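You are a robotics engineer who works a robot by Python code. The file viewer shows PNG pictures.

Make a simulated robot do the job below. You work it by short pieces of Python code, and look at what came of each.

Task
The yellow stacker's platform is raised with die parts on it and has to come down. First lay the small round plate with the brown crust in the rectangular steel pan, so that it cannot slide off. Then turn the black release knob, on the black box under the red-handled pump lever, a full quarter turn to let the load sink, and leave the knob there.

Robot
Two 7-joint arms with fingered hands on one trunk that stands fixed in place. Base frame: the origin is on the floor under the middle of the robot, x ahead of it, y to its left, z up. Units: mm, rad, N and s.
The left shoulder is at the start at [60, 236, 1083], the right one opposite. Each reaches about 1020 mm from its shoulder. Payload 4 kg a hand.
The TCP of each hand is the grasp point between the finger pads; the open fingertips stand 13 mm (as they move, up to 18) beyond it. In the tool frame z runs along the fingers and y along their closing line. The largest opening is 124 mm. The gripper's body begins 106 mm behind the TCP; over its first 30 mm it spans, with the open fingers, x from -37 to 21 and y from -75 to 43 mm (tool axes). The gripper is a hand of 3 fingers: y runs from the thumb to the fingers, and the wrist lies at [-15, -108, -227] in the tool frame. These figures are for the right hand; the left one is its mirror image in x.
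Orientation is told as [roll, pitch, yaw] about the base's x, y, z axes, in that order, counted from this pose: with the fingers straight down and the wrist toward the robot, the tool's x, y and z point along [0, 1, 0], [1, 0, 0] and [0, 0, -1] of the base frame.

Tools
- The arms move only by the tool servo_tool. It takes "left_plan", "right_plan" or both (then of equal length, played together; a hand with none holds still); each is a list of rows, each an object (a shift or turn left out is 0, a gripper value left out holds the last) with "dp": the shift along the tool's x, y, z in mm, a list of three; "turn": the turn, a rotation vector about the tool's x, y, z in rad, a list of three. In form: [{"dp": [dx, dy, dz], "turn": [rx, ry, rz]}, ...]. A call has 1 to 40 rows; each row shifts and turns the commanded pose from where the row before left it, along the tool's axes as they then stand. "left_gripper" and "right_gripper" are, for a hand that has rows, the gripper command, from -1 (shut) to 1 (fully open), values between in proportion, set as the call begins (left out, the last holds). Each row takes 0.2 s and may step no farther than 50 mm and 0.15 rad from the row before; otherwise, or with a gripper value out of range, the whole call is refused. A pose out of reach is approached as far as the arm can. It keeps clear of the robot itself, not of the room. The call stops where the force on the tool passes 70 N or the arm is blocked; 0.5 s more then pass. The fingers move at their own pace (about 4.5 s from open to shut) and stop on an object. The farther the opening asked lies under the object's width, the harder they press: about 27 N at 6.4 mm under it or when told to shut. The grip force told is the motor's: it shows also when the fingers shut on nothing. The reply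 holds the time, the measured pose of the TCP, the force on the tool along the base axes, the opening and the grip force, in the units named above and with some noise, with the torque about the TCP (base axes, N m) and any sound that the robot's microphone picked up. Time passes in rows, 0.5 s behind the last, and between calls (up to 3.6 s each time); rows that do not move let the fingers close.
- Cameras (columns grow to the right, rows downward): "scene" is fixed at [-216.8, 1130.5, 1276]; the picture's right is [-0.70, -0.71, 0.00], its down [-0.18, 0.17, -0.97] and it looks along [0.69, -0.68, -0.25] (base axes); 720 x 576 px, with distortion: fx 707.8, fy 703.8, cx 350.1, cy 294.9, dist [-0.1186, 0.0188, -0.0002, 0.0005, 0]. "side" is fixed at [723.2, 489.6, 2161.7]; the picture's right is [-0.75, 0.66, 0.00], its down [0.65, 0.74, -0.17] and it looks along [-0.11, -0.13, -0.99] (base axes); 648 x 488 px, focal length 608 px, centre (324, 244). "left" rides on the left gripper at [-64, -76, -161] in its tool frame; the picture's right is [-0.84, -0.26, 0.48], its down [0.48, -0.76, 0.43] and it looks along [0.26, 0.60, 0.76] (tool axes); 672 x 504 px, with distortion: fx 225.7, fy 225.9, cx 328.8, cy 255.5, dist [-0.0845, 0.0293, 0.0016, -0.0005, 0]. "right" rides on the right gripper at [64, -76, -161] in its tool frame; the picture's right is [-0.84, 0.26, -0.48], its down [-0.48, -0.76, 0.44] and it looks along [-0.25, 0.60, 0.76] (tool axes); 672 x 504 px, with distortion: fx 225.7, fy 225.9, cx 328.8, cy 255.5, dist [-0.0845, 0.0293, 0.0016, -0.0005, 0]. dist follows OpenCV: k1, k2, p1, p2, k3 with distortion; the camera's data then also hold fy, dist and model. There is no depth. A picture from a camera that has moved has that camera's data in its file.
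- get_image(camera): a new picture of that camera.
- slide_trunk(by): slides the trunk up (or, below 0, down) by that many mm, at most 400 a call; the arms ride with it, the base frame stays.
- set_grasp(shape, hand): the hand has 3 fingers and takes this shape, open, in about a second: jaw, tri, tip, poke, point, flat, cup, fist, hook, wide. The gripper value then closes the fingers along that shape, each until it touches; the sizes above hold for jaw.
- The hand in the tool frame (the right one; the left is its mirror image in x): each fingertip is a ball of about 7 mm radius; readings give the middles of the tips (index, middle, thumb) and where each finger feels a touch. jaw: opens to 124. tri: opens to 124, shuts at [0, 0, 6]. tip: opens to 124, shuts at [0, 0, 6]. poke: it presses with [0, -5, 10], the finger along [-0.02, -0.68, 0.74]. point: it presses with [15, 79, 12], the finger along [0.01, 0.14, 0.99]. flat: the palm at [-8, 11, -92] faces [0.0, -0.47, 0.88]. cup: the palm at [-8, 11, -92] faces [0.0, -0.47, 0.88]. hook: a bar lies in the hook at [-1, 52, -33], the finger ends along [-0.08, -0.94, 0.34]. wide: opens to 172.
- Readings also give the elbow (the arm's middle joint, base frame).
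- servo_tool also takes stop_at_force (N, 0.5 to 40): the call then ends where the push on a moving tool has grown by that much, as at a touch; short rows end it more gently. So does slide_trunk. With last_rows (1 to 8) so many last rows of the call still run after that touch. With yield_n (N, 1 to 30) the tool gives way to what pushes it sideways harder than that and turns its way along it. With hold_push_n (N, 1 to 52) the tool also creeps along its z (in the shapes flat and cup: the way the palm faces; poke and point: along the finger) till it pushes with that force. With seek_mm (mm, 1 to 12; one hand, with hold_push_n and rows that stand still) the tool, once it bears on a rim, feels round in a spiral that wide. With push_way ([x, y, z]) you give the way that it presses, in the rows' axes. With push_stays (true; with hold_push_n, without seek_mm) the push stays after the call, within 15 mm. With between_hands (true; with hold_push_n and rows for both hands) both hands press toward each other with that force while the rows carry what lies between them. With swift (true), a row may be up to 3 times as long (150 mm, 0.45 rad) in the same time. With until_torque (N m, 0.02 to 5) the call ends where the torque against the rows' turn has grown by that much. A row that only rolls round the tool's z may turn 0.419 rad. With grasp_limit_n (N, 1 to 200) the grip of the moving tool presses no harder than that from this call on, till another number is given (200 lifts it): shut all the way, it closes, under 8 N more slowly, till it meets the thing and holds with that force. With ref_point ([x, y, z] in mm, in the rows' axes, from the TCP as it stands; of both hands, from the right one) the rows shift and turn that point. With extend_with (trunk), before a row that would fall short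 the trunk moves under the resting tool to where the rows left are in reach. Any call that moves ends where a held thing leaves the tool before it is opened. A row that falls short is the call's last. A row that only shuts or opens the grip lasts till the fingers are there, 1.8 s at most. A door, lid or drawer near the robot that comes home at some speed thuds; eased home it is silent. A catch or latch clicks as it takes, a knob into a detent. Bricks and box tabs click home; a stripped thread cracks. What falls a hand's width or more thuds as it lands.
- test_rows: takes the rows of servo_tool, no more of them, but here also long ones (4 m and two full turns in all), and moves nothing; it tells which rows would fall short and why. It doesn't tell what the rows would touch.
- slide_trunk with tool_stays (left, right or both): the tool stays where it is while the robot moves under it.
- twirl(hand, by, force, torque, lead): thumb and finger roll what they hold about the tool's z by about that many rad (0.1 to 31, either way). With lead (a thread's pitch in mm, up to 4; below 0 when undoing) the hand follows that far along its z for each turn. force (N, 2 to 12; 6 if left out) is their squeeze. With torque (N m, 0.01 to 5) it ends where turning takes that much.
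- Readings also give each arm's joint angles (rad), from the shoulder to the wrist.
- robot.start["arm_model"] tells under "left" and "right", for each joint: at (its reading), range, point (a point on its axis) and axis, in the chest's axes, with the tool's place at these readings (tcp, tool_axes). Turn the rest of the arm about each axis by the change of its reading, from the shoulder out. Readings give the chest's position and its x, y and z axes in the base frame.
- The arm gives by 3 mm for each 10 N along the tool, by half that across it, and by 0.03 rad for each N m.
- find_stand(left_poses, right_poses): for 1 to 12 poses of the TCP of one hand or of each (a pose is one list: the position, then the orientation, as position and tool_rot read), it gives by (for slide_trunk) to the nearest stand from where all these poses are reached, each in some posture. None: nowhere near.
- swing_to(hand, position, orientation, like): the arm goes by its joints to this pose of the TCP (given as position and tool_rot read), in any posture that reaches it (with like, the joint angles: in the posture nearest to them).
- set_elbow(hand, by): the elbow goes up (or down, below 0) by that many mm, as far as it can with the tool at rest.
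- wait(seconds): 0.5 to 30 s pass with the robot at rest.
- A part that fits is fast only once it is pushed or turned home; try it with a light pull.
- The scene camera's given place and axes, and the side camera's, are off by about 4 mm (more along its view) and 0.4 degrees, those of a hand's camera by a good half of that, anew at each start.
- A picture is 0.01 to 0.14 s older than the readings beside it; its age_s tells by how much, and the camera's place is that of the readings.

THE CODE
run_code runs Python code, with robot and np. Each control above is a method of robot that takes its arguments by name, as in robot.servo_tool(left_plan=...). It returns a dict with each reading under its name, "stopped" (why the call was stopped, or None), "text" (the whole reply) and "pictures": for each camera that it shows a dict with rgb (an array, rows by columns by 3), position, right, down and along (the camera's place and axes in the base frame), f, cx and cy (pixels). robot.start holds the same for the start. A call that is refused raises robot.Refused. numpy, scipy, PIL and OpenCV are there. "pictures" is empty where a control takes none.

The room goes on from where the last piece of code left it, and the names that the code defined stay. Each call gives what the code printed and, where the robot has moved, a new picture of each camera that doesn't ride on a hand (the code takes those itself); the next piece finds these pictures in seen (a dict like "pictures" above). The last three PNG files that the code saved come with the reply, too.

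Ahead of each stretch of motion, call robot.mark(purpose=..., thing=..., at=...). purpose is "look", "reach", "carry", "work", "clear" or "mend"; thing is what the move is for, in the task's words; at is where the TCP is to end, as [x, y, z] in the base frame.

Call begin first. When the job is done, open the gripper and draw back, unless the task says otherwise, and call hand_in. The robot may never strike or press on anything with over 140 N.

Request:
begin()

```text
The code runs in /workdir/runs/start0.
t: 0.0
left_position: [503.2, 422.5, 1052.8]
left_tool_rot: [-0.002, 0.001, 0.0]
left_force: [-0.5, 0.4, -0.1]
left_wrist_torque: [0.01, -0.01, 0.01]
left_opening: 123.8
left_grasp_force: 0.0
left_shape: jaw
left_fingertips: [[-8.4, 69.0, 5.1], [9.5, 68.9, 5.0], [0.2, -68.7, 1.8]]
left_joint angles: [0.283, -0.073, -0.061, 2.147, -0.169, 0.351, -0.325]
left_elbow: [69.2, 377.6, 1456.9]
right_position: [601.0, 16.8, 1099.9]
right_tool_rot: [-0.002, 0.001, 0.001]
right_force: [-0.4, -0.5, 1.0]
right_wrist_torque: [0.01, 0.03, -0.03]
right_opening: 124.1
right_grasp_force: 0.0
right_shape: jaw
right_fingertips: [[8.3, 69.7, 4.6], [-9.5, 69.2, 5.3], [0.4, -69.2, 1.6]]
right_joint angles: [-0.724, 0.456, -0.138, 1.765, -0.89, 0.733, 1.121]
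right_elbow: [218.6, -223.3, 1447.7]
trunk travel left (down, up): [-446.0, 144.0]
chest position: [1.1, -0.0, 1083.5]
chest axes: [[1.0, 0.0, -0.0014], [0.0, 1.0, -0.0009], [0.0014, 0.0009, 1.0]]
at 0 s; pictures: scene, side
```

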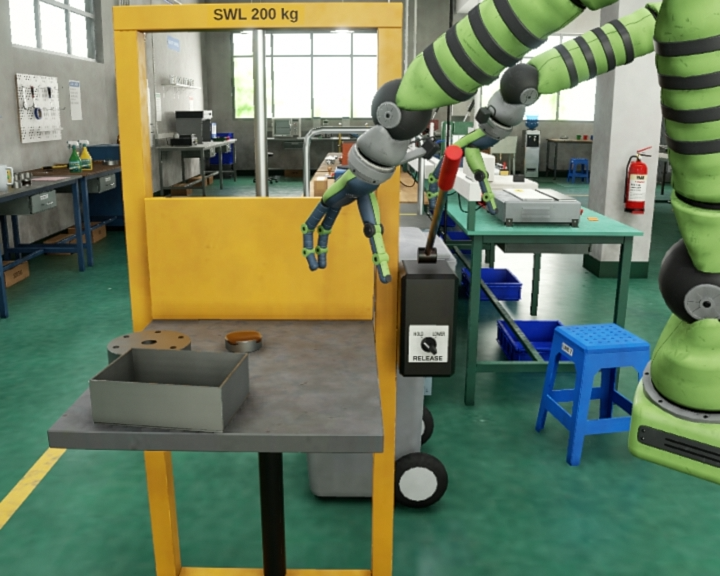

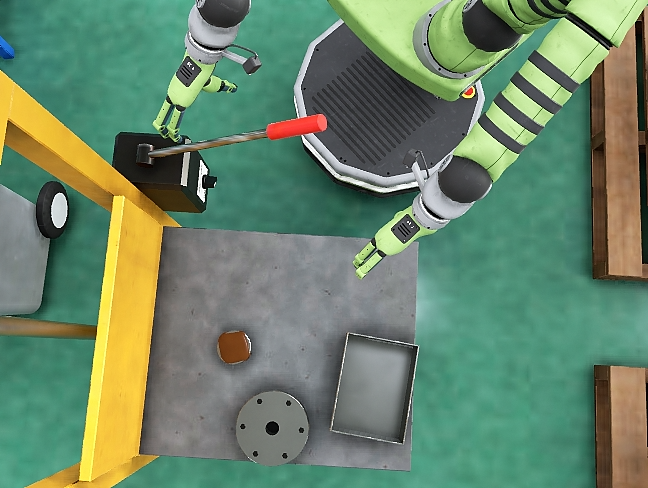

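```python
import cv2, os
from PIL import Image
print(robot.start.keys())
P={}
for c in ['scene','side','left','right']:
    r=robot.get_image(camera=c)
    P[c]=r['pictures'][c]
    print(c,{k:v for k,v in P[c].items() if k!='rgb'})
    Image.fromarray(P[c]['rgb']).save(f'{c}0.png')
print(robot.start['arm_model'])
print(os.getcwd())
def crop(img,x0,y0,x1,y1,s,name):
    im=Image.fromarray(img[y0:y1,x0:x1]).resize(((x1-x0)*s,(y1-y0)*s),Image.BICUBIC); im.save(name)
crop(P['scene']['rgb'],380,130,500,390,4,'c1.png')
```

```text
dict_keys(['stopped', 'text', 't', 'left_position', 'left_tool_rot', 'left_force', 'left_wrist_torque', 'left_opening', 'left_grasp_force', 'left_shape', 'left_fingertips', 'left_joint angles', 'left_elbow', 'right_position', 'right_tool_rot', 'right_force', 'right_wrist_torque', 'right_opening', 'right_grasp_force', 'right_shape', 'right_fingertips', 'right_joint angles', 'right_elbow', 'trunk travel left (down, up)', 'chest position', 'chest axes', 'pictures', 'arm_model'])
scene {'position': array([-216.8, 1130.5, 1276. ]), 'right': array([-0.7015, -0.7127,  0.    ]), 'down': array([-0.1768,  0.174 , -0.9687]), 'along': array([ 0.6904, -0.6796, -0.2481]), 'f': 707.8, 'cx': 350.1, 'cy': 294.9, 'fy': 703.8, 'dist': array([-0.1186,  0.0188, -0.0002,  0.0005,  0.    ]), 'model': 'radial', 'age_s': 0.113}
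side {'position': array([ 723.2,  489.6, 2161.7]), 'right': array([-0.7503,  0.6611,  0.    ]), 'down': array([ 0.6514,  0.7393, -0.1708]), 'along': array([-0.1129, -0.1282, -0.9853]), 'f': 608.3, 'cx': 324.0, 'cy': 244.0, 'age_s': 0.109}
left {'position': array([ 426.4,  357.3, 1213.7]), 'right': array([-0.258 , -0.8387, -0.4796]), 'down': array([-0.7603,  0.4825, -0.4347]), 'along': array([ 0.5961,  0.2525, -0.7622]), 'f': 225.7, 'cx': 328.8, 'cy': 255.5, 'fy': 225.9, 'dist': array([-0.0845,  0.0293,  0.0016, -0.0005,  0.    ]), 'model': 'radial', 'age_s': 0.034}
right {'position': array([ 525.3,   81.6, 1261.9]), 'right': array([ 0.2582, -0.8364,  0.4833]), 'down': array([-0.7604, -0.4846, -0.4325]), 'along': array([ 0.596 , -0.2558, -0.7611]), 'f': 225.7, 'cx': 328.8, 'cy': 255.5, 'fy': 225.9, 'dist': array([-0.0845,  0.0293,  0.0016, -0.0005,  0.    ]), 'model': 'radial', 'age_s': 0.036}
{'left': {'at': [0.28292, -0.0733, -0.06074, 2.14675, -0.17017, 0.35151, -0.3255], 'range': [[-2.25147, 2.25147], [-1.46608, 2.05949], [-2.56563, 2.56563], [0.03491, 2.56563], [-2.86234, 2.86234], [-2.00713, 2.00713], [-3.00197, 3.00197]], 'point': [[58.7, 175.8, -161.1], [58.5, 234.6, 0.6], [49.9, 273.0, 113.2], [66.8, 376.0, 374.1], [182.8, 407.0, 338.7], [391.6, 435.0, 199.3], [433.8, 435.0, 143.5]], 'axis': [[-0.0013, 0.3421, 0.9397], [-0.2787, 0.9023, -0.3289], [0.0717, -0.3219, -0.9441], [-0.3363, 0.8833, -0.3267], [-0.8266, -0.1106, 0.5518], [-0.255, 0.9477, -0.1921], [-0.6033, -0.0007, 0.7975]], 'slides': [False, False, False, False, False, False, False], 'tcp': [499.6, 420.1, -27.2], 'tool_axes': [[0.0, 1.0, 0.0009], [1.0, 0.0, 0.0018], [0.0018, 0.0009, -1.0]]}, 'right': {'at': [-0.72466, 0.45501, -0.13788, 1.76383, -0.89064, 0.73234, 1.1205], 'range': [[-2.25147, 2.25147],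 [-1.46608, 2.05949], [-2.56563, 2.56563], [0.03491, 2.56563], [-2.86234, 2.86234], [-2.00713, 2.00713], [-3.00197, 3.00197]], 'point': [[58.7, -177.4, -161.4], [58.5, -236.6, 0.2], [97.6, -240.7, 112.8], [218.5, -226.7, 366.1], [317.8, -151.9, 351.1], [489.7, 0.2, 245.7], [531.9, 0.3, 189.9]], 'axis': [[0.0013, 0.3437, -0.9391], [-0.6632, 0.7031, 0.2564], [0.3278, -0.0351, 0.9441], [-0.5645, 0.7941, 0.2255], [0.6807, 0.6023, -0.4171], [-0.7181, 0.4357, -0.5428], [0.6032, 0.0007, -0.7976]], 'slides': [False, False, False, False, False, False, False], 'tcp': [597.7, 15.5, 19.2], 'tool_axes': [[0.0, 1.0, 0.0009], [1.0, 0.0, 0.0018], [0.0018, 0.0009, -1.0]]}}
/workdir/runs/start0
at 0 s; pictures: left0.png, right0.png, c1.png
```

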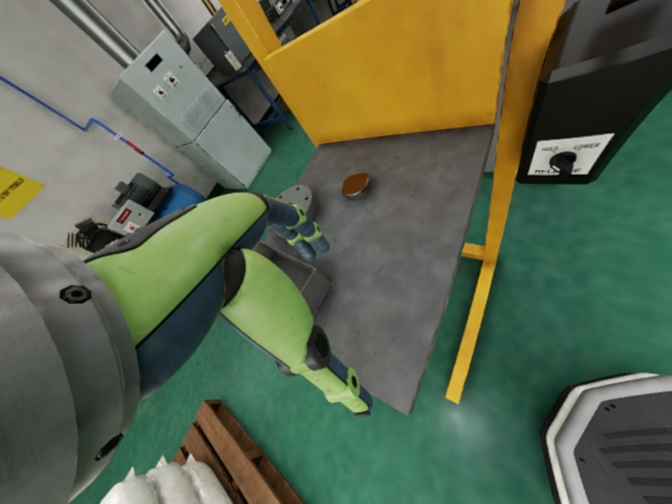

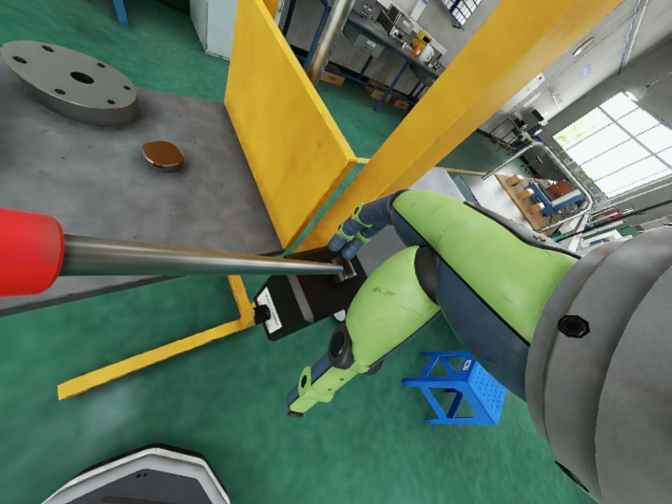

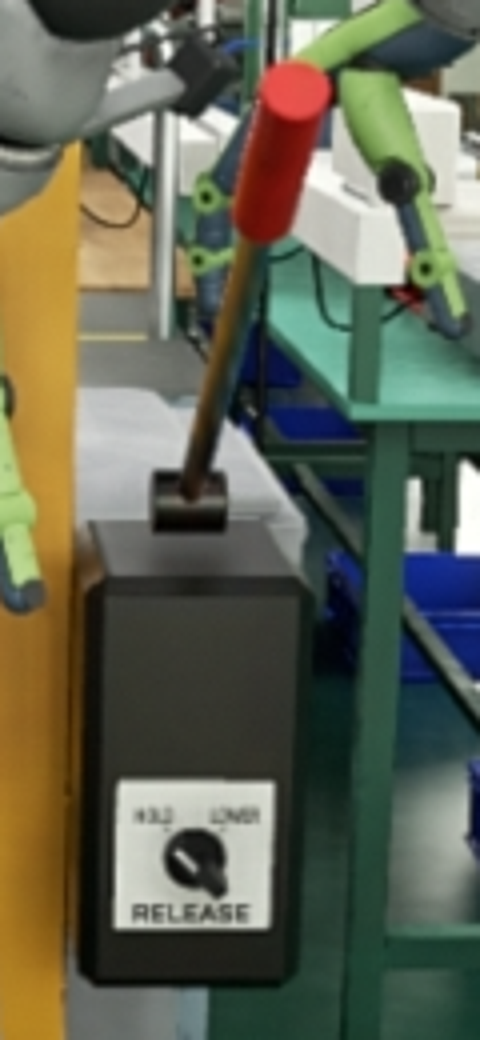

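```python
def gcrop(img,x0,y0,x1,y1,s,name,step=10):
    a=np.array(Image.fromarray(img[y0:y1,x0:x1]).resize(((x1-x0)*s,(y1-y0)*s),Image.BICUBIC))
    for x in range((x0//step+1)*step,x1,step):
        X=int((x-x0+0.5)*s); cv2.line(a,(X,0),(X,8),(255,0,255),1); cv2.putText(a,str(x),(X-12,20),0,0.4,(255,0,255),1)
        for y in range((y0//step+1)*step,y1,step):
            Y=int((y-y0+0.5)*s); cv2.circle(a,(X,Y),1,(255,0,255),-1)
    for y in range((y0//step+1)*step,y1,step):
        Y=int((y-y0+0.5)*s); cv2.line(a,(0,Y),(8,Y),(255,0,255),1); cv2.putText(a,str(y),(10,Y+4),0,0.4,(255,0,255),1)
    if name: Image.fromarray(a).save(name)
    return a
a=gcrop(P['scene']['rgb'],215,315,275,365,10,None)
b=gcrop(P['side']['rgb'],205,322,265,372,10,None)
c=gcrop(P['left']['rgb'],326,161,386,211,10,None)
d=gcrop(P['right']['rgb'],133,131,193,181,10,None)
Image.fromarray(np.vstack([np.hstack([a,b]),np.hstack([c,d])])).save('c1.png')
a=gcrop(P['scene']['rgb'],400,318,460,368,10,None)
b=gcrop(P['side']['rgb'],175,157,235,207,10,None)
c=gcrop(P['left']['rgb'],535,135,595,185,10,None)
d=gcrop(P['right']['rgb'],235,287,295,337,10,None)
Image.fromarray(np.vstack([np.hstack([a,b]),np.hstack([c,d])])).save('c2.png')
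```

```text
at 0 s; pictures: c1.png, c2.png
```

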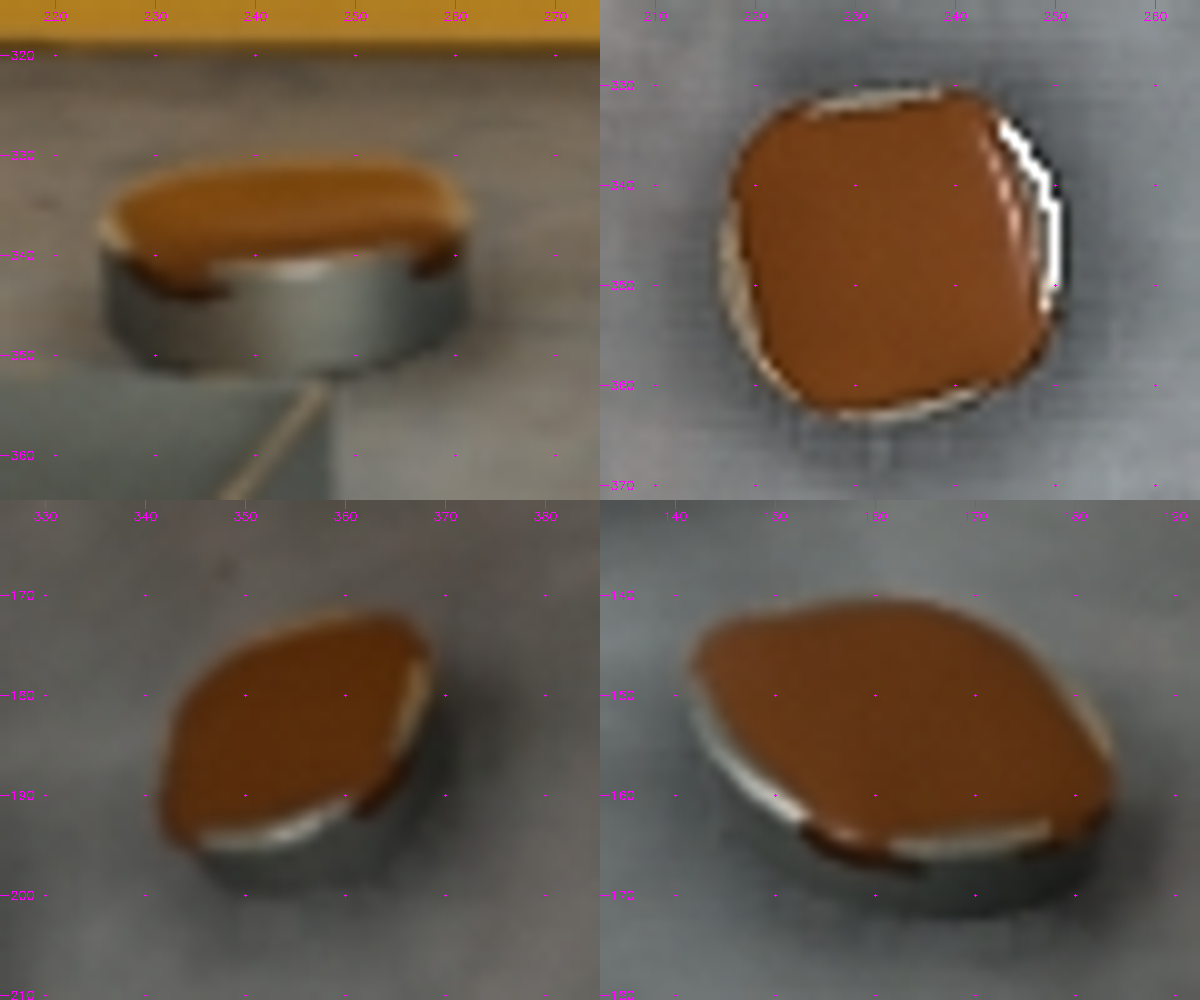

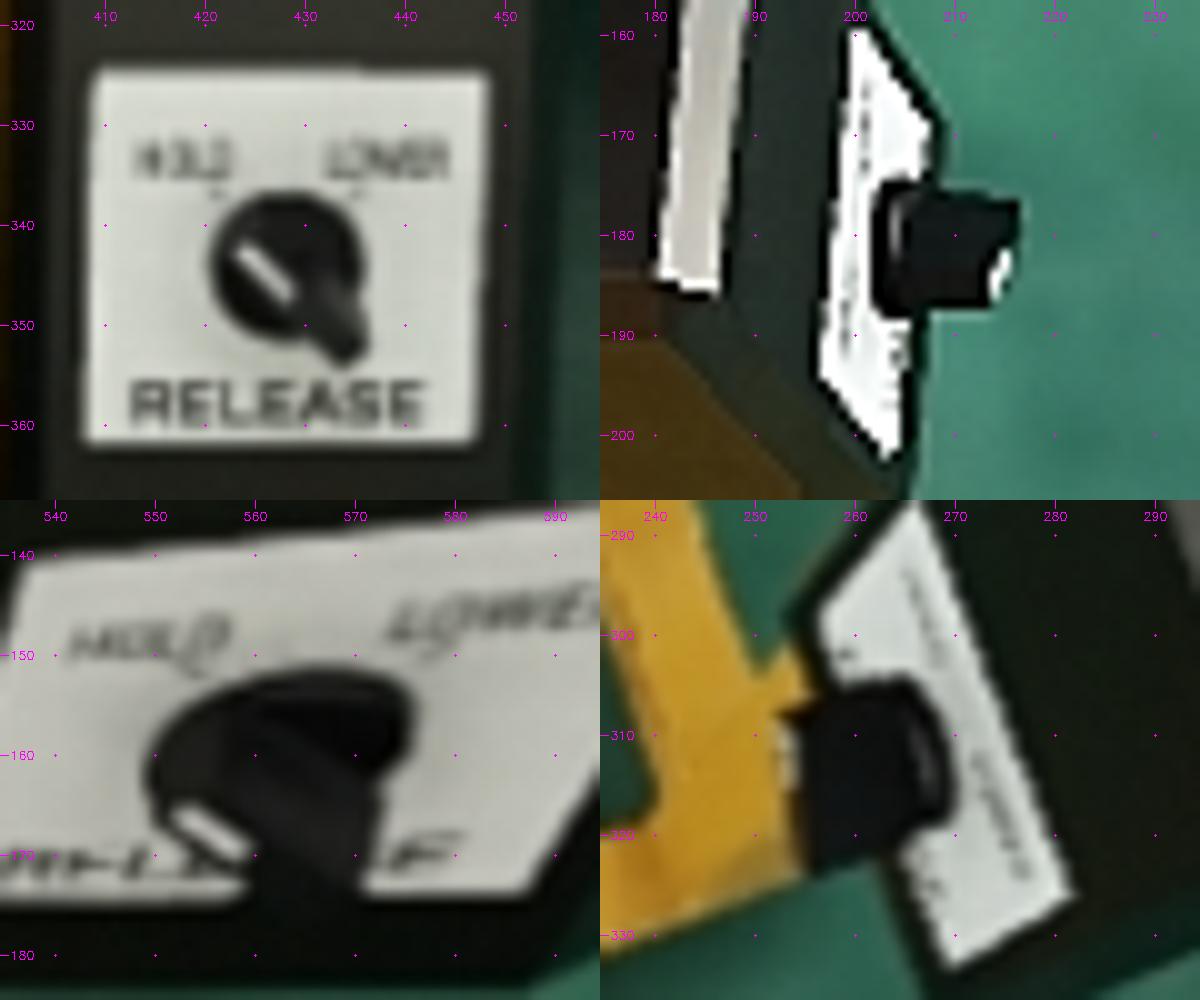

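```python
gcrop(P['scene']['rgb'],40,310,280,460,5,'c1.png')
gcrop(P['side']['rgb'],310,320,440,480,7,'c2.png')
gcrop(P['left']['rgb'],505,110,635,200,8,'c3.png')
```

```text
at 0 s; pictures: c1.png, c2.png, c3.png
```

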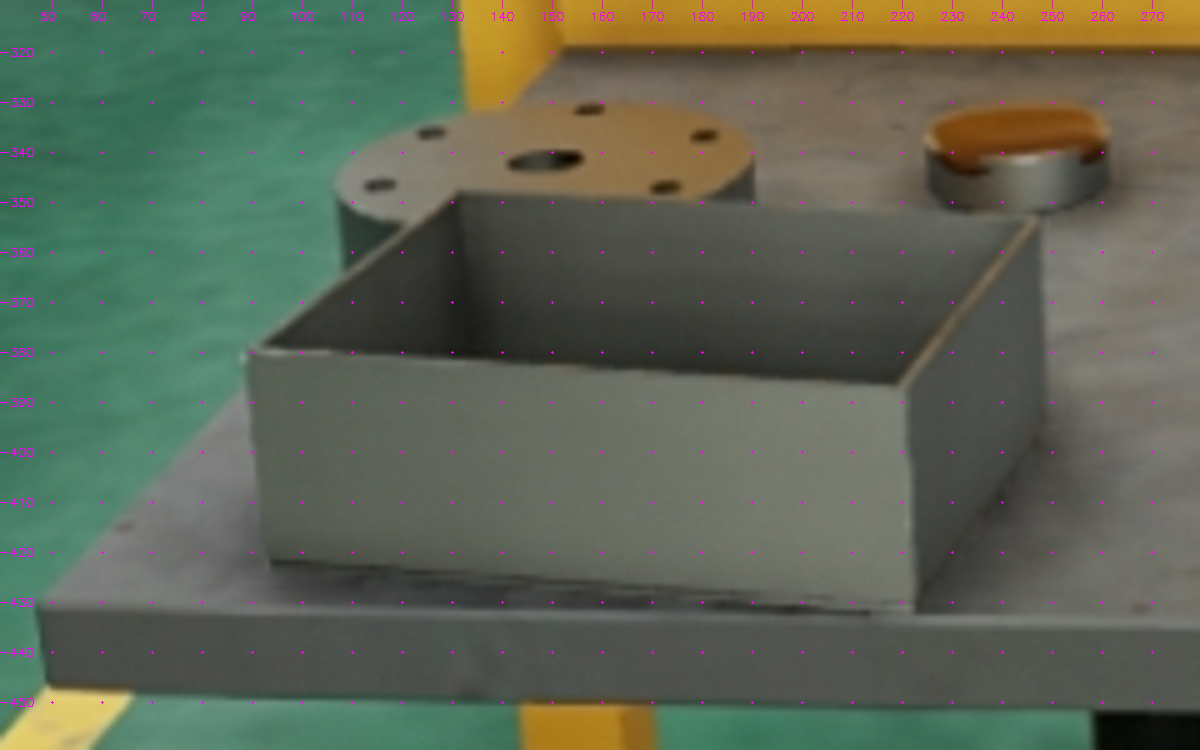

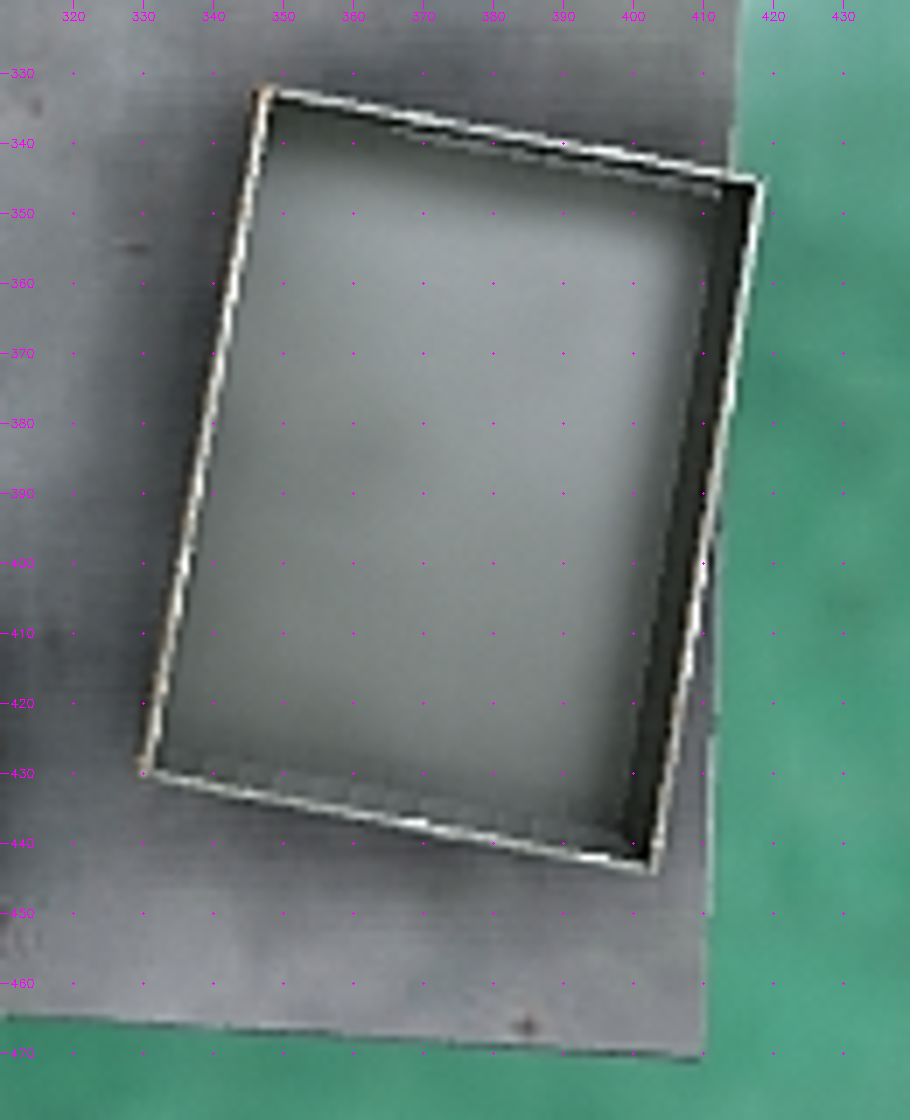

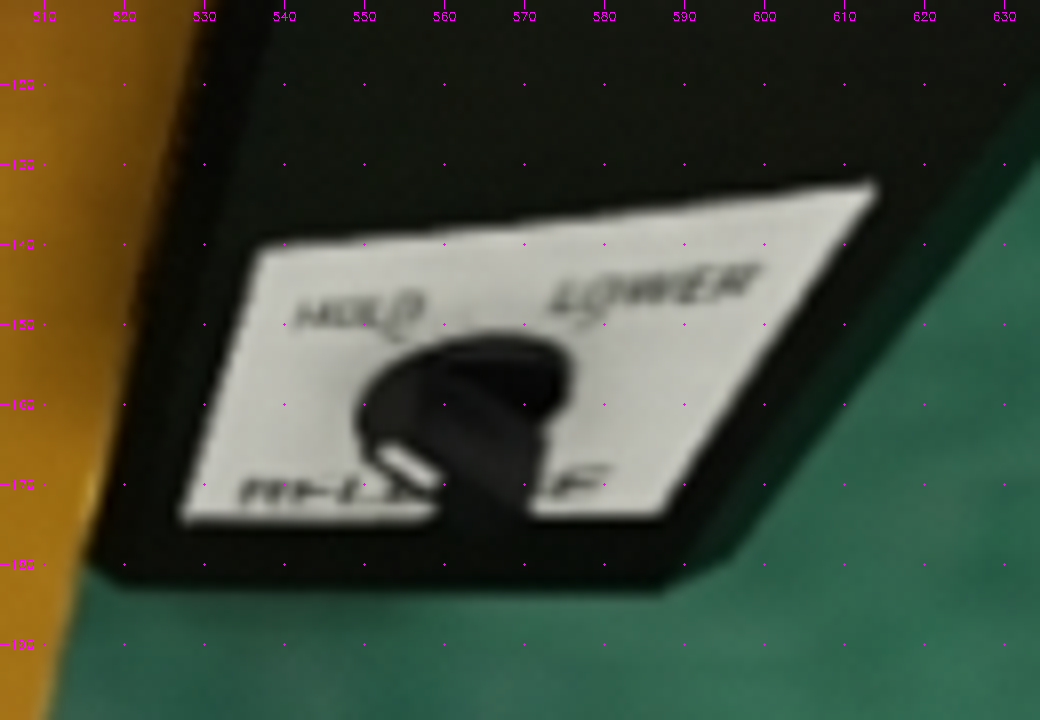

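```python
np.set_printoptions(precision=3,suppress=True,linewidth=150)
def KD(p):
    K=np.array([[p['f'],0,p['cx']],[0,p.get('fy',p['f']),p['cy']],[0,0,1.]]); return K,np.array(p.get('dist',np.zeros(5)),float)
def RC(p): return np.array([p['right'],p['down'],p['along']],float).T
def ray(p,uv):
    K,D=KD(p)
    n=cv2.undistortPointsIter(np.array([[uv]],float),K,D,None,None,(3,100,1e-9))[0,0] if hasattr(cv2,'undistortPointsIter') else cv2.undistortPoints(np.array([[uv]],float),K,D,criteria=(3,100,1e-9))[0,0]
    d=RC(p)@np.array([n[0],n[1],1]); return np.array(p['position'],float),d/np.linalg.norm(d)
def proj(p,X):
    K,D=KD(p); X=np.atleast_2d(np.array(X,float)); c=(X-p['position'])@RC(p)
    return cv2.projectPoints(c,np.zeros(3),np.zeros(3),K,D)[0][:,0]
def tri(obs,v=True):
    A=np.zeros((3,3));b=np.zeros(3)
    for p,uv in obs:
        o,d=ray(p,uv);M=np.eye(3)-np.outer(d,d);A+=M;b+=M@o
    X=np.linalg.solve(A,b)
    if v: print(X.round(1),[ (proj(p,X)[0]-uv).round(1).tolist() for p,uv in obs])
    return X
def onz(p,uv,z):
    o,d=ray(p,uv); return o+d*(z-o[2])/d[2]
S,T,L,Rr=P['scene'],P['side'],P['left'],P['right']
print('pan')
pan=np.array([tri([(S,(247,353)),(T,(347.3,332.7))]),tri([(S,(220,386.5)),(T,(418,345.3))]),tri([(S,(89.5,379.5)),(T,(403,443.5))]),tri([(S,(131,347.7)),(T,(330.3,430))])])
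print('plate top'); tri([(S,(243,336)),(T,(233.7,346.7)),(L,(355,183)),(Rr,(162,152.5))])
print('flange'); tri([(S,(148.5,341.5)),(T,(272,428)),(Rr,(82,77))])
print('label')
lab=np.array([tri([(S,(408.7,324.3)),(T,(196.2,194)),(L,(536.5,140.3)),(Rr,(266,285.5))]),
tri([(S,(448.3,324.6)),(T,(199.8,158.5)),(L,(615,132)),(Rr,(282,326))]),
tri([(S,(447,362)),(T,(208,169)),(L,(587,174)),(Rr,(269.5,333.5))]),
tri([(S,(407.7,362)),(T,(204,203)),(L,(527,174.7)),(Rr,(256,298))])])
print('white mark'); tri([(S,(426,344.8)),(T,(214.5,184)),(L,(555.5,167.7)),(Rr,(253.2,312))])
print('platform corners')
tri([(S,(47,430.5)),(T,(409.8,470.8))])
tri([(S,(383,436)),(T,(418,243)),(L,(409,415))])
tri([(S,(374,320)),(T,(163,227)),(L,(494,125))])
print('lever'); tri([(S,(453.5,153)),(T,(324,122))]); tri([(S,(427,254)),(T,(146,154))])
```

```text
pan
[664.9 495.4 904.1] [[-0.2, 0.0], [-0.0, -0.2]]
[573.8 609.9 904.1] [[-0.1, 0.0], [-0.0, -0.1]]
[727.8 732.7 903.7] [[1.1, 0.1], [0.2, 0.8]]
[819.  617.6 904.1] [[0.8, 0.0], [0.1, 0.6]]
plate top
[861.9 358.1 854.1] [[1.3, 1.6], [0.2, -0.6], [-1.4, -0.5], [0.6, -0.7]]
flange
[907.9 537.7 873.6] [[0.9, 1.2], [-0.3, 0.1], [-0.9, -1.9]]
label
[710.1  45.1 845.2] [[0.2, 1.2], [0.4, -0.4], [0.4, -1.9], [-0.4, -0.5]]
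[651.6 -14.3 844.5] [[0.1, 1.2], [0.2, -0.7], [0.5, -2.5], [-0.8, -0.3]]
[650.  -13.2 761.8] [[0.3, 1.0], [-0.2, -0.5], [0.4, -1.9], [-1.2, -0.1]]
[709.4  45.5 761.3] [[0.4, 1.1], [0.2, -0.5], [-0.0, -1.5], [-0.6, -0.4]]
white mark
[663.6  42.2 810.2] [[0.4, 1.1], [0.1, -0.5], [0.3, -1.7], [-0.8, -0.6]]
platform corners
[754.3 795.7 832.5] [[0.8, 0.0], [0.2, 0.6]]
[409.8 449.6 828.9] [[-0.9, 0.7], [-0.2, -1.7], [-1.7, -0.8]]
[810.8  48.8 833.1] [[-1.1, 1.7], [0.8, -1.8], [-0.5, -2.1]]
lever
[ 480.7  214.6 1218.1] [[-0.6, 0.3], [0.1, -0.7]]
[735.6 -39.6 983.5] [[-0.1, 0.1], [-0.0, -0.2]]
at 0 s; pictures: none, as the robot has not moved
```

```python
from scipy.spatial.transform import Rotation as Rot, Slerp
R0=np.array([[0,1,0],[1,0,0],[0,0,-1.]]).T
def Rof(rpy): return Rot.from_euler('xyz',rpy).as_matrix()@R0
def rpy(R): return Rot.from_matrix(R@R0.T).as_euler('xyz')
def rows_from(poses,p0,Ra):
    rows=[];p=np.array(p0,float);R=Ra
    for q,Q in poses:
        rows.append({'dp':(R.T@(np.array(q)-p)).tolist(),'turn':Rot.from_matrix(R.T@Q).as_rotvec().tolist()}); p=np.array(q,float);R=Q
    return rows
st=robot.start
pL=np.array(st['left_position']);RL=Rof(st['left_tool_rot'])
n=np.array([1,-1,0])/2**.5; u=np.array([1,1,0])/2**.5
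Rmid=np.array([np.cross(u,n),u,n]).T
def Rk(a): return Rmid@Rot.from_rotvec([0,0,np.radians(a)]).as_matrix()
kn=np.array([680,16,803.])-20*n
Rg=Rof([0,0,np.radians(38.5)])
W=[([862,358,920],Rg),([862,358,852],Rg),([862,358,950],Rg),([696,614,950],Rg),([696,614,855],Rg),([696,614,970],Rg)]
print(robot.test_rows(left_plan=rows_from(W,pL,RL))['text'])
W2=W+[(kn-150*n+[0,0,130],Rk(-45)),(kn-70*n,Rk(-45)),(kn,Rk(-45)),(kn,Rk(0)),(kn,Rk(50)),(kn-80*n,Rk(50))]
r=robot.test_rows(left_plan=rows_from(W2,pL,RL));print(r)
print(robot.find_stand(left_poses=[list(map(float,q))+rpy(Q).tolist() for q,Q in W2]))
```

```text
every row is in reach
left fingertips at the last pose, as now bent (base frame): [[753.0, 649.0, 967.0], [743.0, 663.0, 967.0], [640.0, 570.0, 969.0]]
{'stopped': None, 'text': 'left hand would fall short: row 7 (row 7: joint 4 at its end (1 is at the shoulder); short by 18.0 mm and 0.07 rad; another posture of the arm reaches the last pose; with extend_with the robot looks for a place from which the rows are in reach)\nleft fingertips at the last pose, as now bent (base frame): [[638.0, 109.0, 862.0], [648.0, 118.0, 851.0], [578.0, 53.0, 751.0]]', 'left hand would fall short': 'row 7 (row 7: joint 4 at its end (1 is at the shoulder); short by 18.0 mm and 0.07 rad; another posture of the arm reaches the last pose; with extend_with the robot looks for a place from which the rows are in reach)', 'left fingertips at the last pose, as now bent (base frame)': [[638.0, 109.0, 862.0], [648.0, 118.0, 851.0], [578.0, 53.0, 751.0]], 'pictures': {}}
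{'stopped': None, 'text': 'by: 100.0', 'by': 100.0, 'pictures': {}}
at 0 s; pictures: scene, side
```

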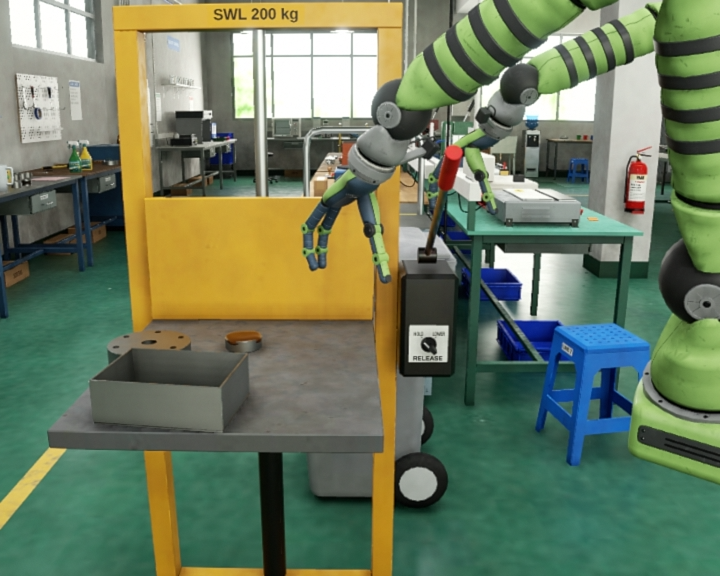

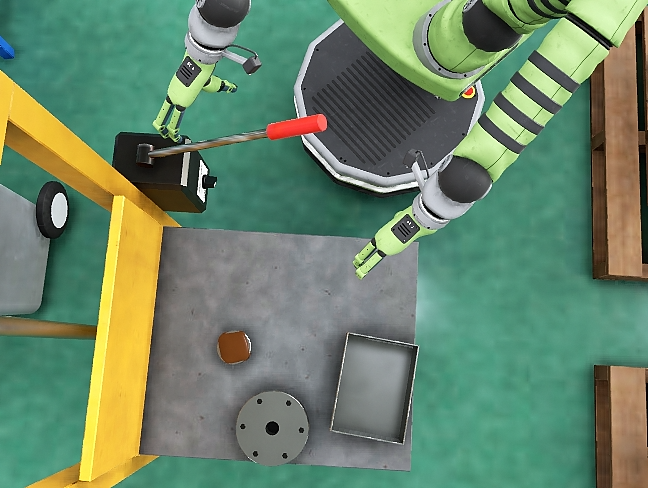

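```python
def rect(p,c,e1,e2,half,s):
    g=(np.arange(2*half*s)+.5)/s-half
    A,B=np.meshgrid(g,g); X=np.array(c,float)+A.reshape(-1,1)*e1+B.reshape(-1,1)*e2
    uv=proj(p,X).reshape(A.shape+(2,)).astype(np.float32)
    return cv2.remap(p['rgb'],uv[...,0],uv[...,1],cv2.INTER_CUBIC)
ims=[]
for p in (T,L,Rr):
    a=rect(p,[862,358,853],np.array([1,0,0]),np.array([0,-1,0]),50,4); cv2.circle(a,(200,200),140,(0,255,255),1); cv2.drawMarker(a,(200,200),(0,255,255)); ims.append(a)
Image.fromarray(np.hstack(ims)).save('c1.png')
AM=st['arm_model']
def fk(h,q,chest=None,cax=None):
    m=AM[h]; chest=np.array(st['chest position'] if chest is None else chest); C=np.array(st['chest axes'] if cax is None else cax).T
    R=np.eye(3);t=np.zeros(3);pts=[];ax=[]
    for i in range(7):
        p=np.array(m['point'][i]);a=np.array(m['axis'][i]);a=a/np.linalg.norm(a)
        pts.append(R@p+t);ax.append(R@a)
        Ri=Rot.from_rotvec(a*(q[i]-m['at'][i])).as_matrix()
        t=t+R@(p-Ri@p);R=R@Ri
    return chest+C@(R@np.array(m['tcp'])+t), C@R@np.array(m['tool_axes']).T, chest+np.array(pts)@C.T, np.array(ax)@C.T
def ik(h,q,p,R,chest=None,it=60):
    q=np.array(q,float);lo,hi=np.array(AM[h]['range']).T
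    for k in range(it):
        t,Q,pts,ax=fk(h,q,chest)
        e=np.r_[(p-t)/300,Rot.from_matrix(R@Q.T).as_rotvec()]
        if np.linalg.norm(e)<1e-4:break
        J=np.vstack([np.cross(ax,t-pts).T/300,ax.T])
        dq=J.T@np.linalg.solve(J@J.T+1e-3*np.eye(6),e); dq*=min(1,0.2/np.abs(dq).max())
        q=np.clip(q+dq,lo+.02,hi-.02)
    return q,np.linalg.norm(e)
lev=np.array([[735.6,-39.6,983.5],[480.7,214.6,1218.1]])
def segd(a,b,c,d):
    s=np.linspace(0,1,40)[:,None];A=a+(b-a)*s;B=c+(d-c)*s
    return np.linalg.norm(A[:,None]-B[None],axis=2).min()
def sim(h,q,W,chest=None,N=6,v=1):
    p,R,_,_=fk(h,q,chest)
    for w,Q in W:
        sl=Slerp([0,1],Rot.from_matrix([R,Q]));md=1e9;me=0
        for s in np.linspace(0,1,N+1)[1:]:
            q,e=ik(h,q,p+(np.array(w)-p)*s,sl(s).as_matrix(),chest); t,QQ,pts,_=fk(h,q,chest)
            md=min(md,segd(pts[4],pts[5],*lev),segd(pts[1],pts[3],*lev),segd(pts[5],t,*lev));me=max(me,e)
        if v:print(np.round(w),'q',q.round(2),'err %.3f'%me,'elbow',pts[3].round(),'wrist',pts[5].round(),'lever %.0f'%md)
        p=np.array(w,float);R=Q
    return q
Rg=Rof([0,0,np.radians(-30)]);Rp=Rof([0,0,np.radians(30)])
W=[([862,358,920],Rg),([862,358,852],Rg),([862,358,950],Rg),([696,614,950],Rp),([696,614,855],Rp),([696,614,970],Rp)]
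q=sim('left',st['left_joint angles'],W)
q=sim('left',q,[(kn-100*n+[0,0,130]+100*u,Rk(-45)),(kn-50*n,Rk(-45)),(kn,Rk(-45)),(kn,Rk(0)),(kn,Rk(50)),(kn-80*n,Rk(50))])
print('right')
q=sim('right',st['right_joint angles'],[(kn-100*n+[0,0,130]-100*u,Rk(-45)),(kn-50*n,Rk(-45)),(kn,Rk(-45)),(kn,Rk(0)),(kn,Rk(50)),(kn-80*n,Rk(50))])
```

```text
[862 358 920] q [ 0.27  1.04  0.14  0.75  0.    0.82 -0.85] err 0.000 elbow [ 411.  377. 1209.] wrist [ 776.  425. 1147.] lever 177
[862 358 852] q [ 0.3   1.12  0.16  0.78  0.01  0.72 -0.9 ] err 0.000 elbow [ 419.  382. 1178.] wrist [ 776.  425. 1079.] lever 178
[862 358 950] q [ 0.25  1.02  0.14  0.72  0.    0.87 -0.83] err 0.000 elbow [ 409.  373. 1219.] wrist [ 776.  425. 1177.] lever 174
[696 614 950] q [ 0.19  0.62 -0.47  1.39 -0.01  0.35 -0.04] err 0.000 elbow [ 311.  401. 1346.] wrist [ 595.  573. 1177.] lever 212
[696 614 855] q [ 0.28  0.74 -0.41  1.42  0.02  0.18 -0.07] err 0.000 elbow [ 338.  418. 1304.] wrist [ 595.  573. 1082.] lever 259
[696 614 970] q [ 0.17  0.6  -0.48  1.38 -0.01  0.39 -0.04] err 0.000 elbow [ 305.  398. 1353.] wrist [ 595.  573. 1197.] lever 262
[666. 172. 933.] q [ 1.15  1.3   1.21  2.27  0.29 -0.84  0.45] err 0.000 elbow [ 250.  585. 1055.] wrist [444. 271. 998.] lever 181
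[631.  65. 803.] q [ 1.04  1.68  0.97  2.21 -0.1  -1.06  0.49] err 0.000 elbow [287. 515. 913.] wrist [409. 164. 868.] lever 184
[666.  30. 803.] q [ 0.92  1.72  1.    2.09 -0.06 -1.06  0.48] err 0.000 elbow [322. 480. 909.] wrist [444. 129. 868.] lever 206
[666.  30. 803.] q [ 0.82  1.71  0.78  1.98 -0.68 -1.3   0.3 ] err 0.000 elbow [346. 456. 914.] wrist [429. 114. 788.] lever 206
[666.  30. 803.] q [ 0.68  1.65  0.55  1.74 -1.18 -1.49  0.02] err 0.000 elbow [380. 429. 944.] wrist [465. 150. 711.] lever 206
[609.  87. 803.] q [ 0.8   1.57  0.46  1.9  -1.27 -1.56  0.01] err 0.000 elbow [349. 480. 958.] wrist [408. 206. 711.] lever 212
right
[524.  30. 933.] q [-1.1   1.03 -0.2   2.06 -1.7   1.08  0.5 ] err 0.000 elbow [ 230.    3. 1354.] wrist [ 318.  144. 1020.] lever 65
[631.  65. 803.] q [-0.94  1.4  -0.25  1.63 -1.78  0.99  0.48] err 0.000 elbow [ 303.   50. 1219.] wrist [424. 180. 890.] lever 182
[666.  30. 803.] q [-0.88  1.39 -0.3   1.63 -1.85  0.94  0.5 ] err 0.000 elbow [ 323.   32. 1219.] wrist [459. 144. 890.] lever 173
[666.  30. 803.] q [-0.89  1.52 -0.34  1.67 -2.16  1.36  1.45] err 0.000 elbow [ 320.   54. 1170.] wrist [429. 114. 818.] lever 178
[666.  30. 803.] q [-0.81  1.75 -0.32  1.38 -2.07  1.86  2.11] err 0.000 elbow [ 335.   53. 1077.] wrist [448. 133. 730.] lever 206
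[609.  87. 803.] q [-0.91  1.77 -0.23  1.37 -2.    1.93  2.05] err 0.000 elbow [ 302.   81. 1076.] wrist [392. 190. 730.] lever 212
at 0 s; pictures: c1.png
```

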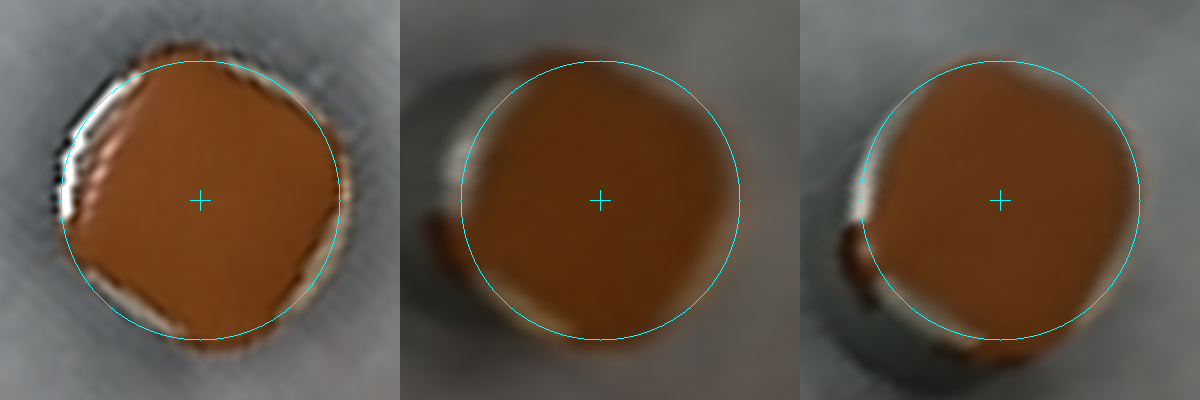

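```python
from math import comb
def bez(ctrl,s):
    m=len(ctrl)-1; return sum(comb(m,i)*s**i*(1-s)**(m-i)*np.array(c,float) for i,c in enumerate(ctrl))
def prof(N,ramp=3):
    w=np.array([min(1,(i+.7)/ramp,(N-i-.3)/ramp) for i in range(N)]); return np.cumsum(w)/w.sum()
def curve(ctrl,Ra,Rb,N,ramp=3,r0=0,r1=1):
    ss=np.linspace(0,1,400);pts=np.array([bez(ctrl,s) for s in ss]);l=np.r_[0,np.cumsum(np.linalg.norm(np.diff(pts,axis=0),axis=1))]
    sl=Slerp([0,1],Rot.from_matrix([Ra,Rb]))
    return [(bez(ctrl,np.interp(f*l[-1],l,ss)),sl(np.clip((f-r0)/(r1-r0),0,1)).as_matrix()) for f in prof(N,ramp)]
def mx(rows): return max(np.linalg.norm(r['dp']) for r in rows),max(np.linalg.norm(r['turn']) for r in rows)
Rg=Rof([0,0,np.radians(-28)])
pre=np.array([861.5,358.5,910])
C=curve([pL,[820,365,1010],pre],RL,Rg,13,r1=.92)
rows=rows_from(C,pL,RL);print(mx(rows))
t=robot.test_rows(left_plan=rows)['text'];print(t)
if t.startswith('every'):
    robot.mark(purpose='reach',thing='small round plate with the brown crust',at=[861.5,358.5,852])
    r=robot.servo_tool(left_plan=rows,left_gripper=0.55);print(r['text'])
    L1=robot.get_image(camera='left')['pictures']['left'];r1=r
    Image.fromarray(L1['rgb']).resize((1344,1008),Image.BICUBIC).save('c1.png')
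```

```text
(np.float64(38.800801077999054), np.float64(0.05107631730740579))
every row is in reach
left fingertips at the last pose, as now bent (base frame): [[917.0, 318.0, 906.0], [925.0, 333.0, 906.0], [799.0, 390.0, 909.0]]
t: 3.9
left_position: [860.2, 356.3, 912.3]
left_tool_rot: [-0.001, 0.002, -0.491]
left_force: [-0.2, -0.2, 0.6]
left_wrist_torque: [-0.01, 0.0, 0.01]
left_opening: 96.3
left_grasp_force: 0.0
left_shape: jaw
left_fingertips: [[-7.4, 54.0, 4.4], [9.5, 55.6, 5.2], [-0.1, -56.0, 4.2]]
left_joint angles: [0.279, 1.014, 0.171, 0.831, -0.047, 0.752, -0.794]
left_elbow: [408.5, 379.9, 1218.3]
right_position: [601.2, 16.7, 1100.1]
right_tool_rot: [-0.002, 0.001, 0.001]
right_force: [0.8, 1.4, 0.4]
right_wrist_torque: [0.02, 0.02, 0.03]
right_opening: 124.1
right_grasp_force: 0.1
right_shape: jaw
right_fingertips: [[8.3, 69.7, 4.6], [-9.5, 69.2, 5.3], [0.4, -69.2, 1.6]]
right_joint angles: [-0.726, 0.452, -0.138, 1.765, -0.89, 0.735, 1.121]
right_elbow: [218.7, -228.1, 1448.4]
left joints allow a turn about the tool's z of: [0.349, -1.92]
trunk travel left (down, up): [-446.0, 144.0]
chest position: [3.2, 0.4, 1082.4]
chest axes: [[1.0, 0.0, -0.0025], [0.0, 1.0, -0.0008], [0.0025, 0.0008, 1.0]]
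at 4 s; pictures: scene, side, c1.png
```

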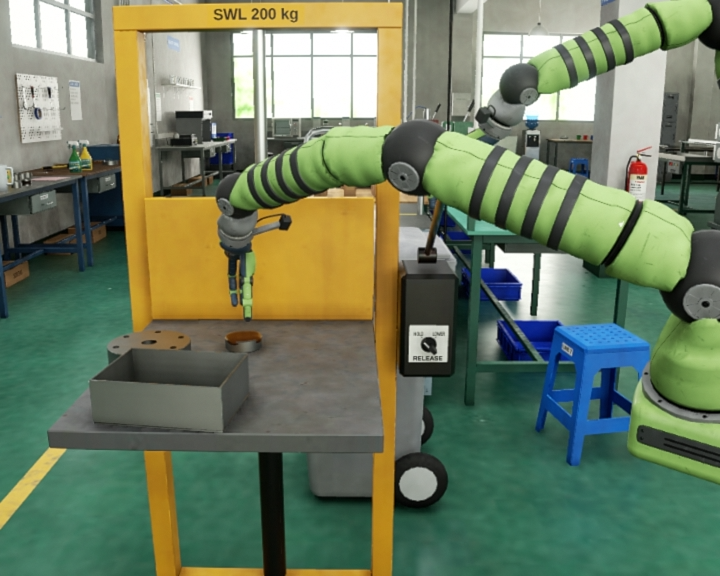

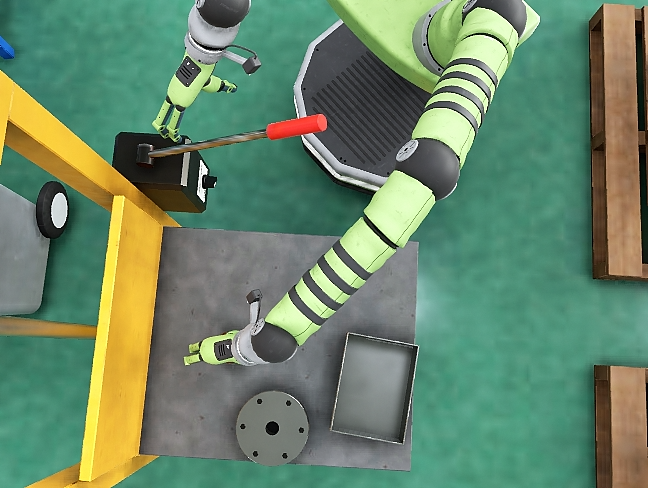

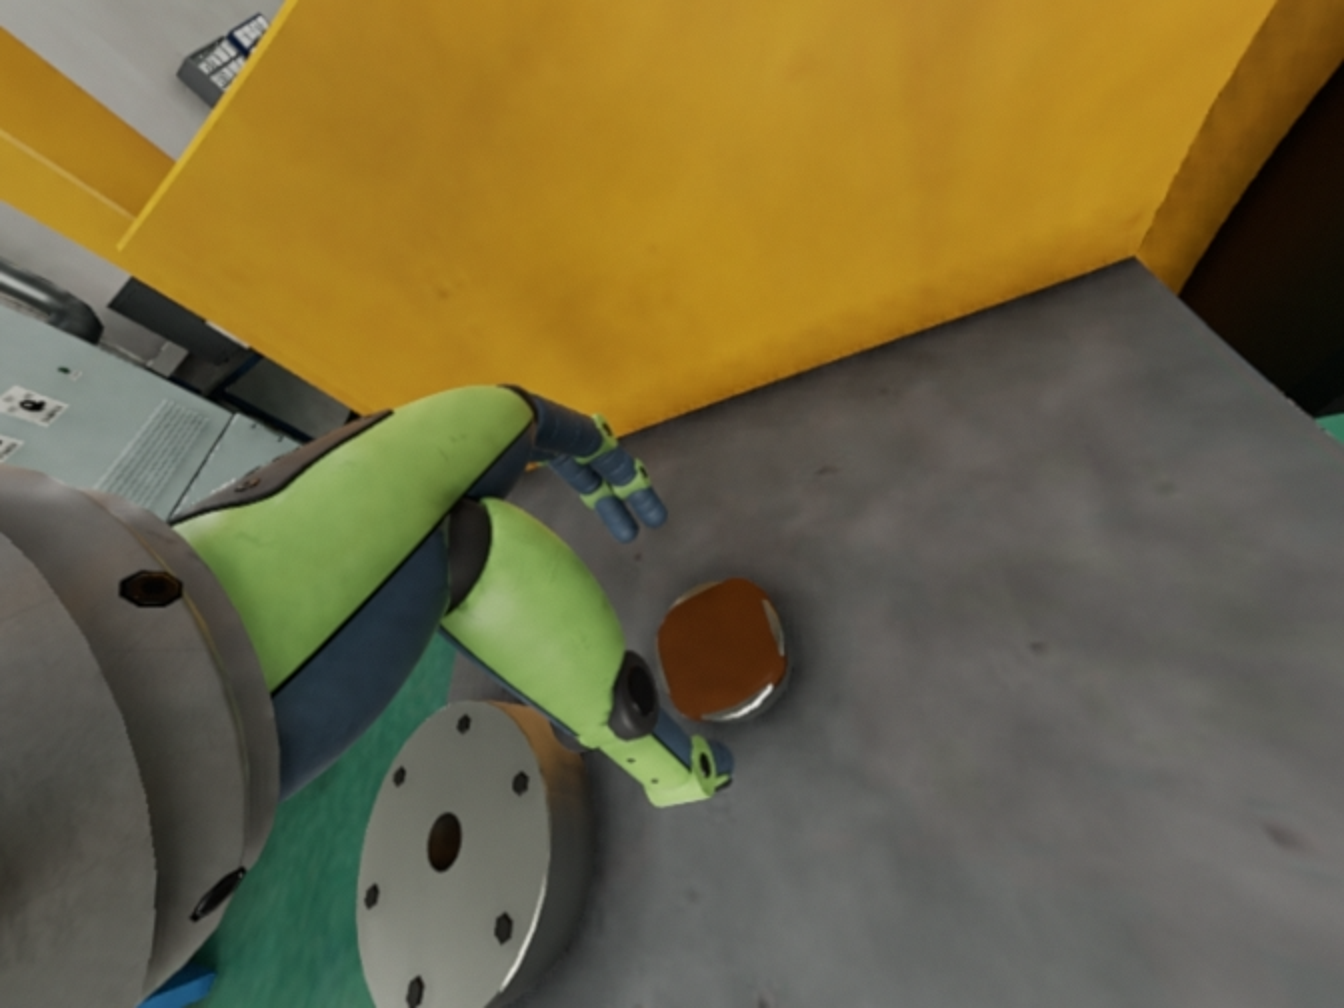

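```python
g=robot.get_image(camera='left');L1=g['pictures']['left'];print(g['text'][:400])
S1=seen['scene']
a=gcrop(L1['rgb'],310,240,420,380,6,None); b=gcrop(L1['rgb'],170,345,300,485,6,None)
Image.fromarray(np.hstack([a,b])).save('c1.png')
a=gcrop(T['rgb'],230,385,315,470,7,None); b=gcrop(Rr['rgb'],0,35,140,120,7,None)
Image.fromarray(np.hstack([a,b])).save('c2.png')
a=gcrop(S1['rgb'],215,280,275,360,10,None)
p=np.array(r1['left_position']);R=Rof(r1['left_tool_rot'])
for f in r1['left_fingertips']:
    uv=proj(S1,p+R@f)[0];cv2.circle(a,tuple(((uv-[215,280]+.5)*10).astype(int).tolist()),36,(255,0,0),1); print(uv,proj(L1,p+R@f))
b=gcrop(L1['rgb'],540,90,600,170,10,None)
Image.fromarray(np.hstack([a,b])).save('c3.png')
```

```text
taken
[244.284 303.927] [[325.966 255.785]]
[235.779 304.736] [[311.69  263.121]]
[248.824 318.744] [[355.994 381.362]]
at 4 s; pictures: c1.png, c2.png, c3.png
```

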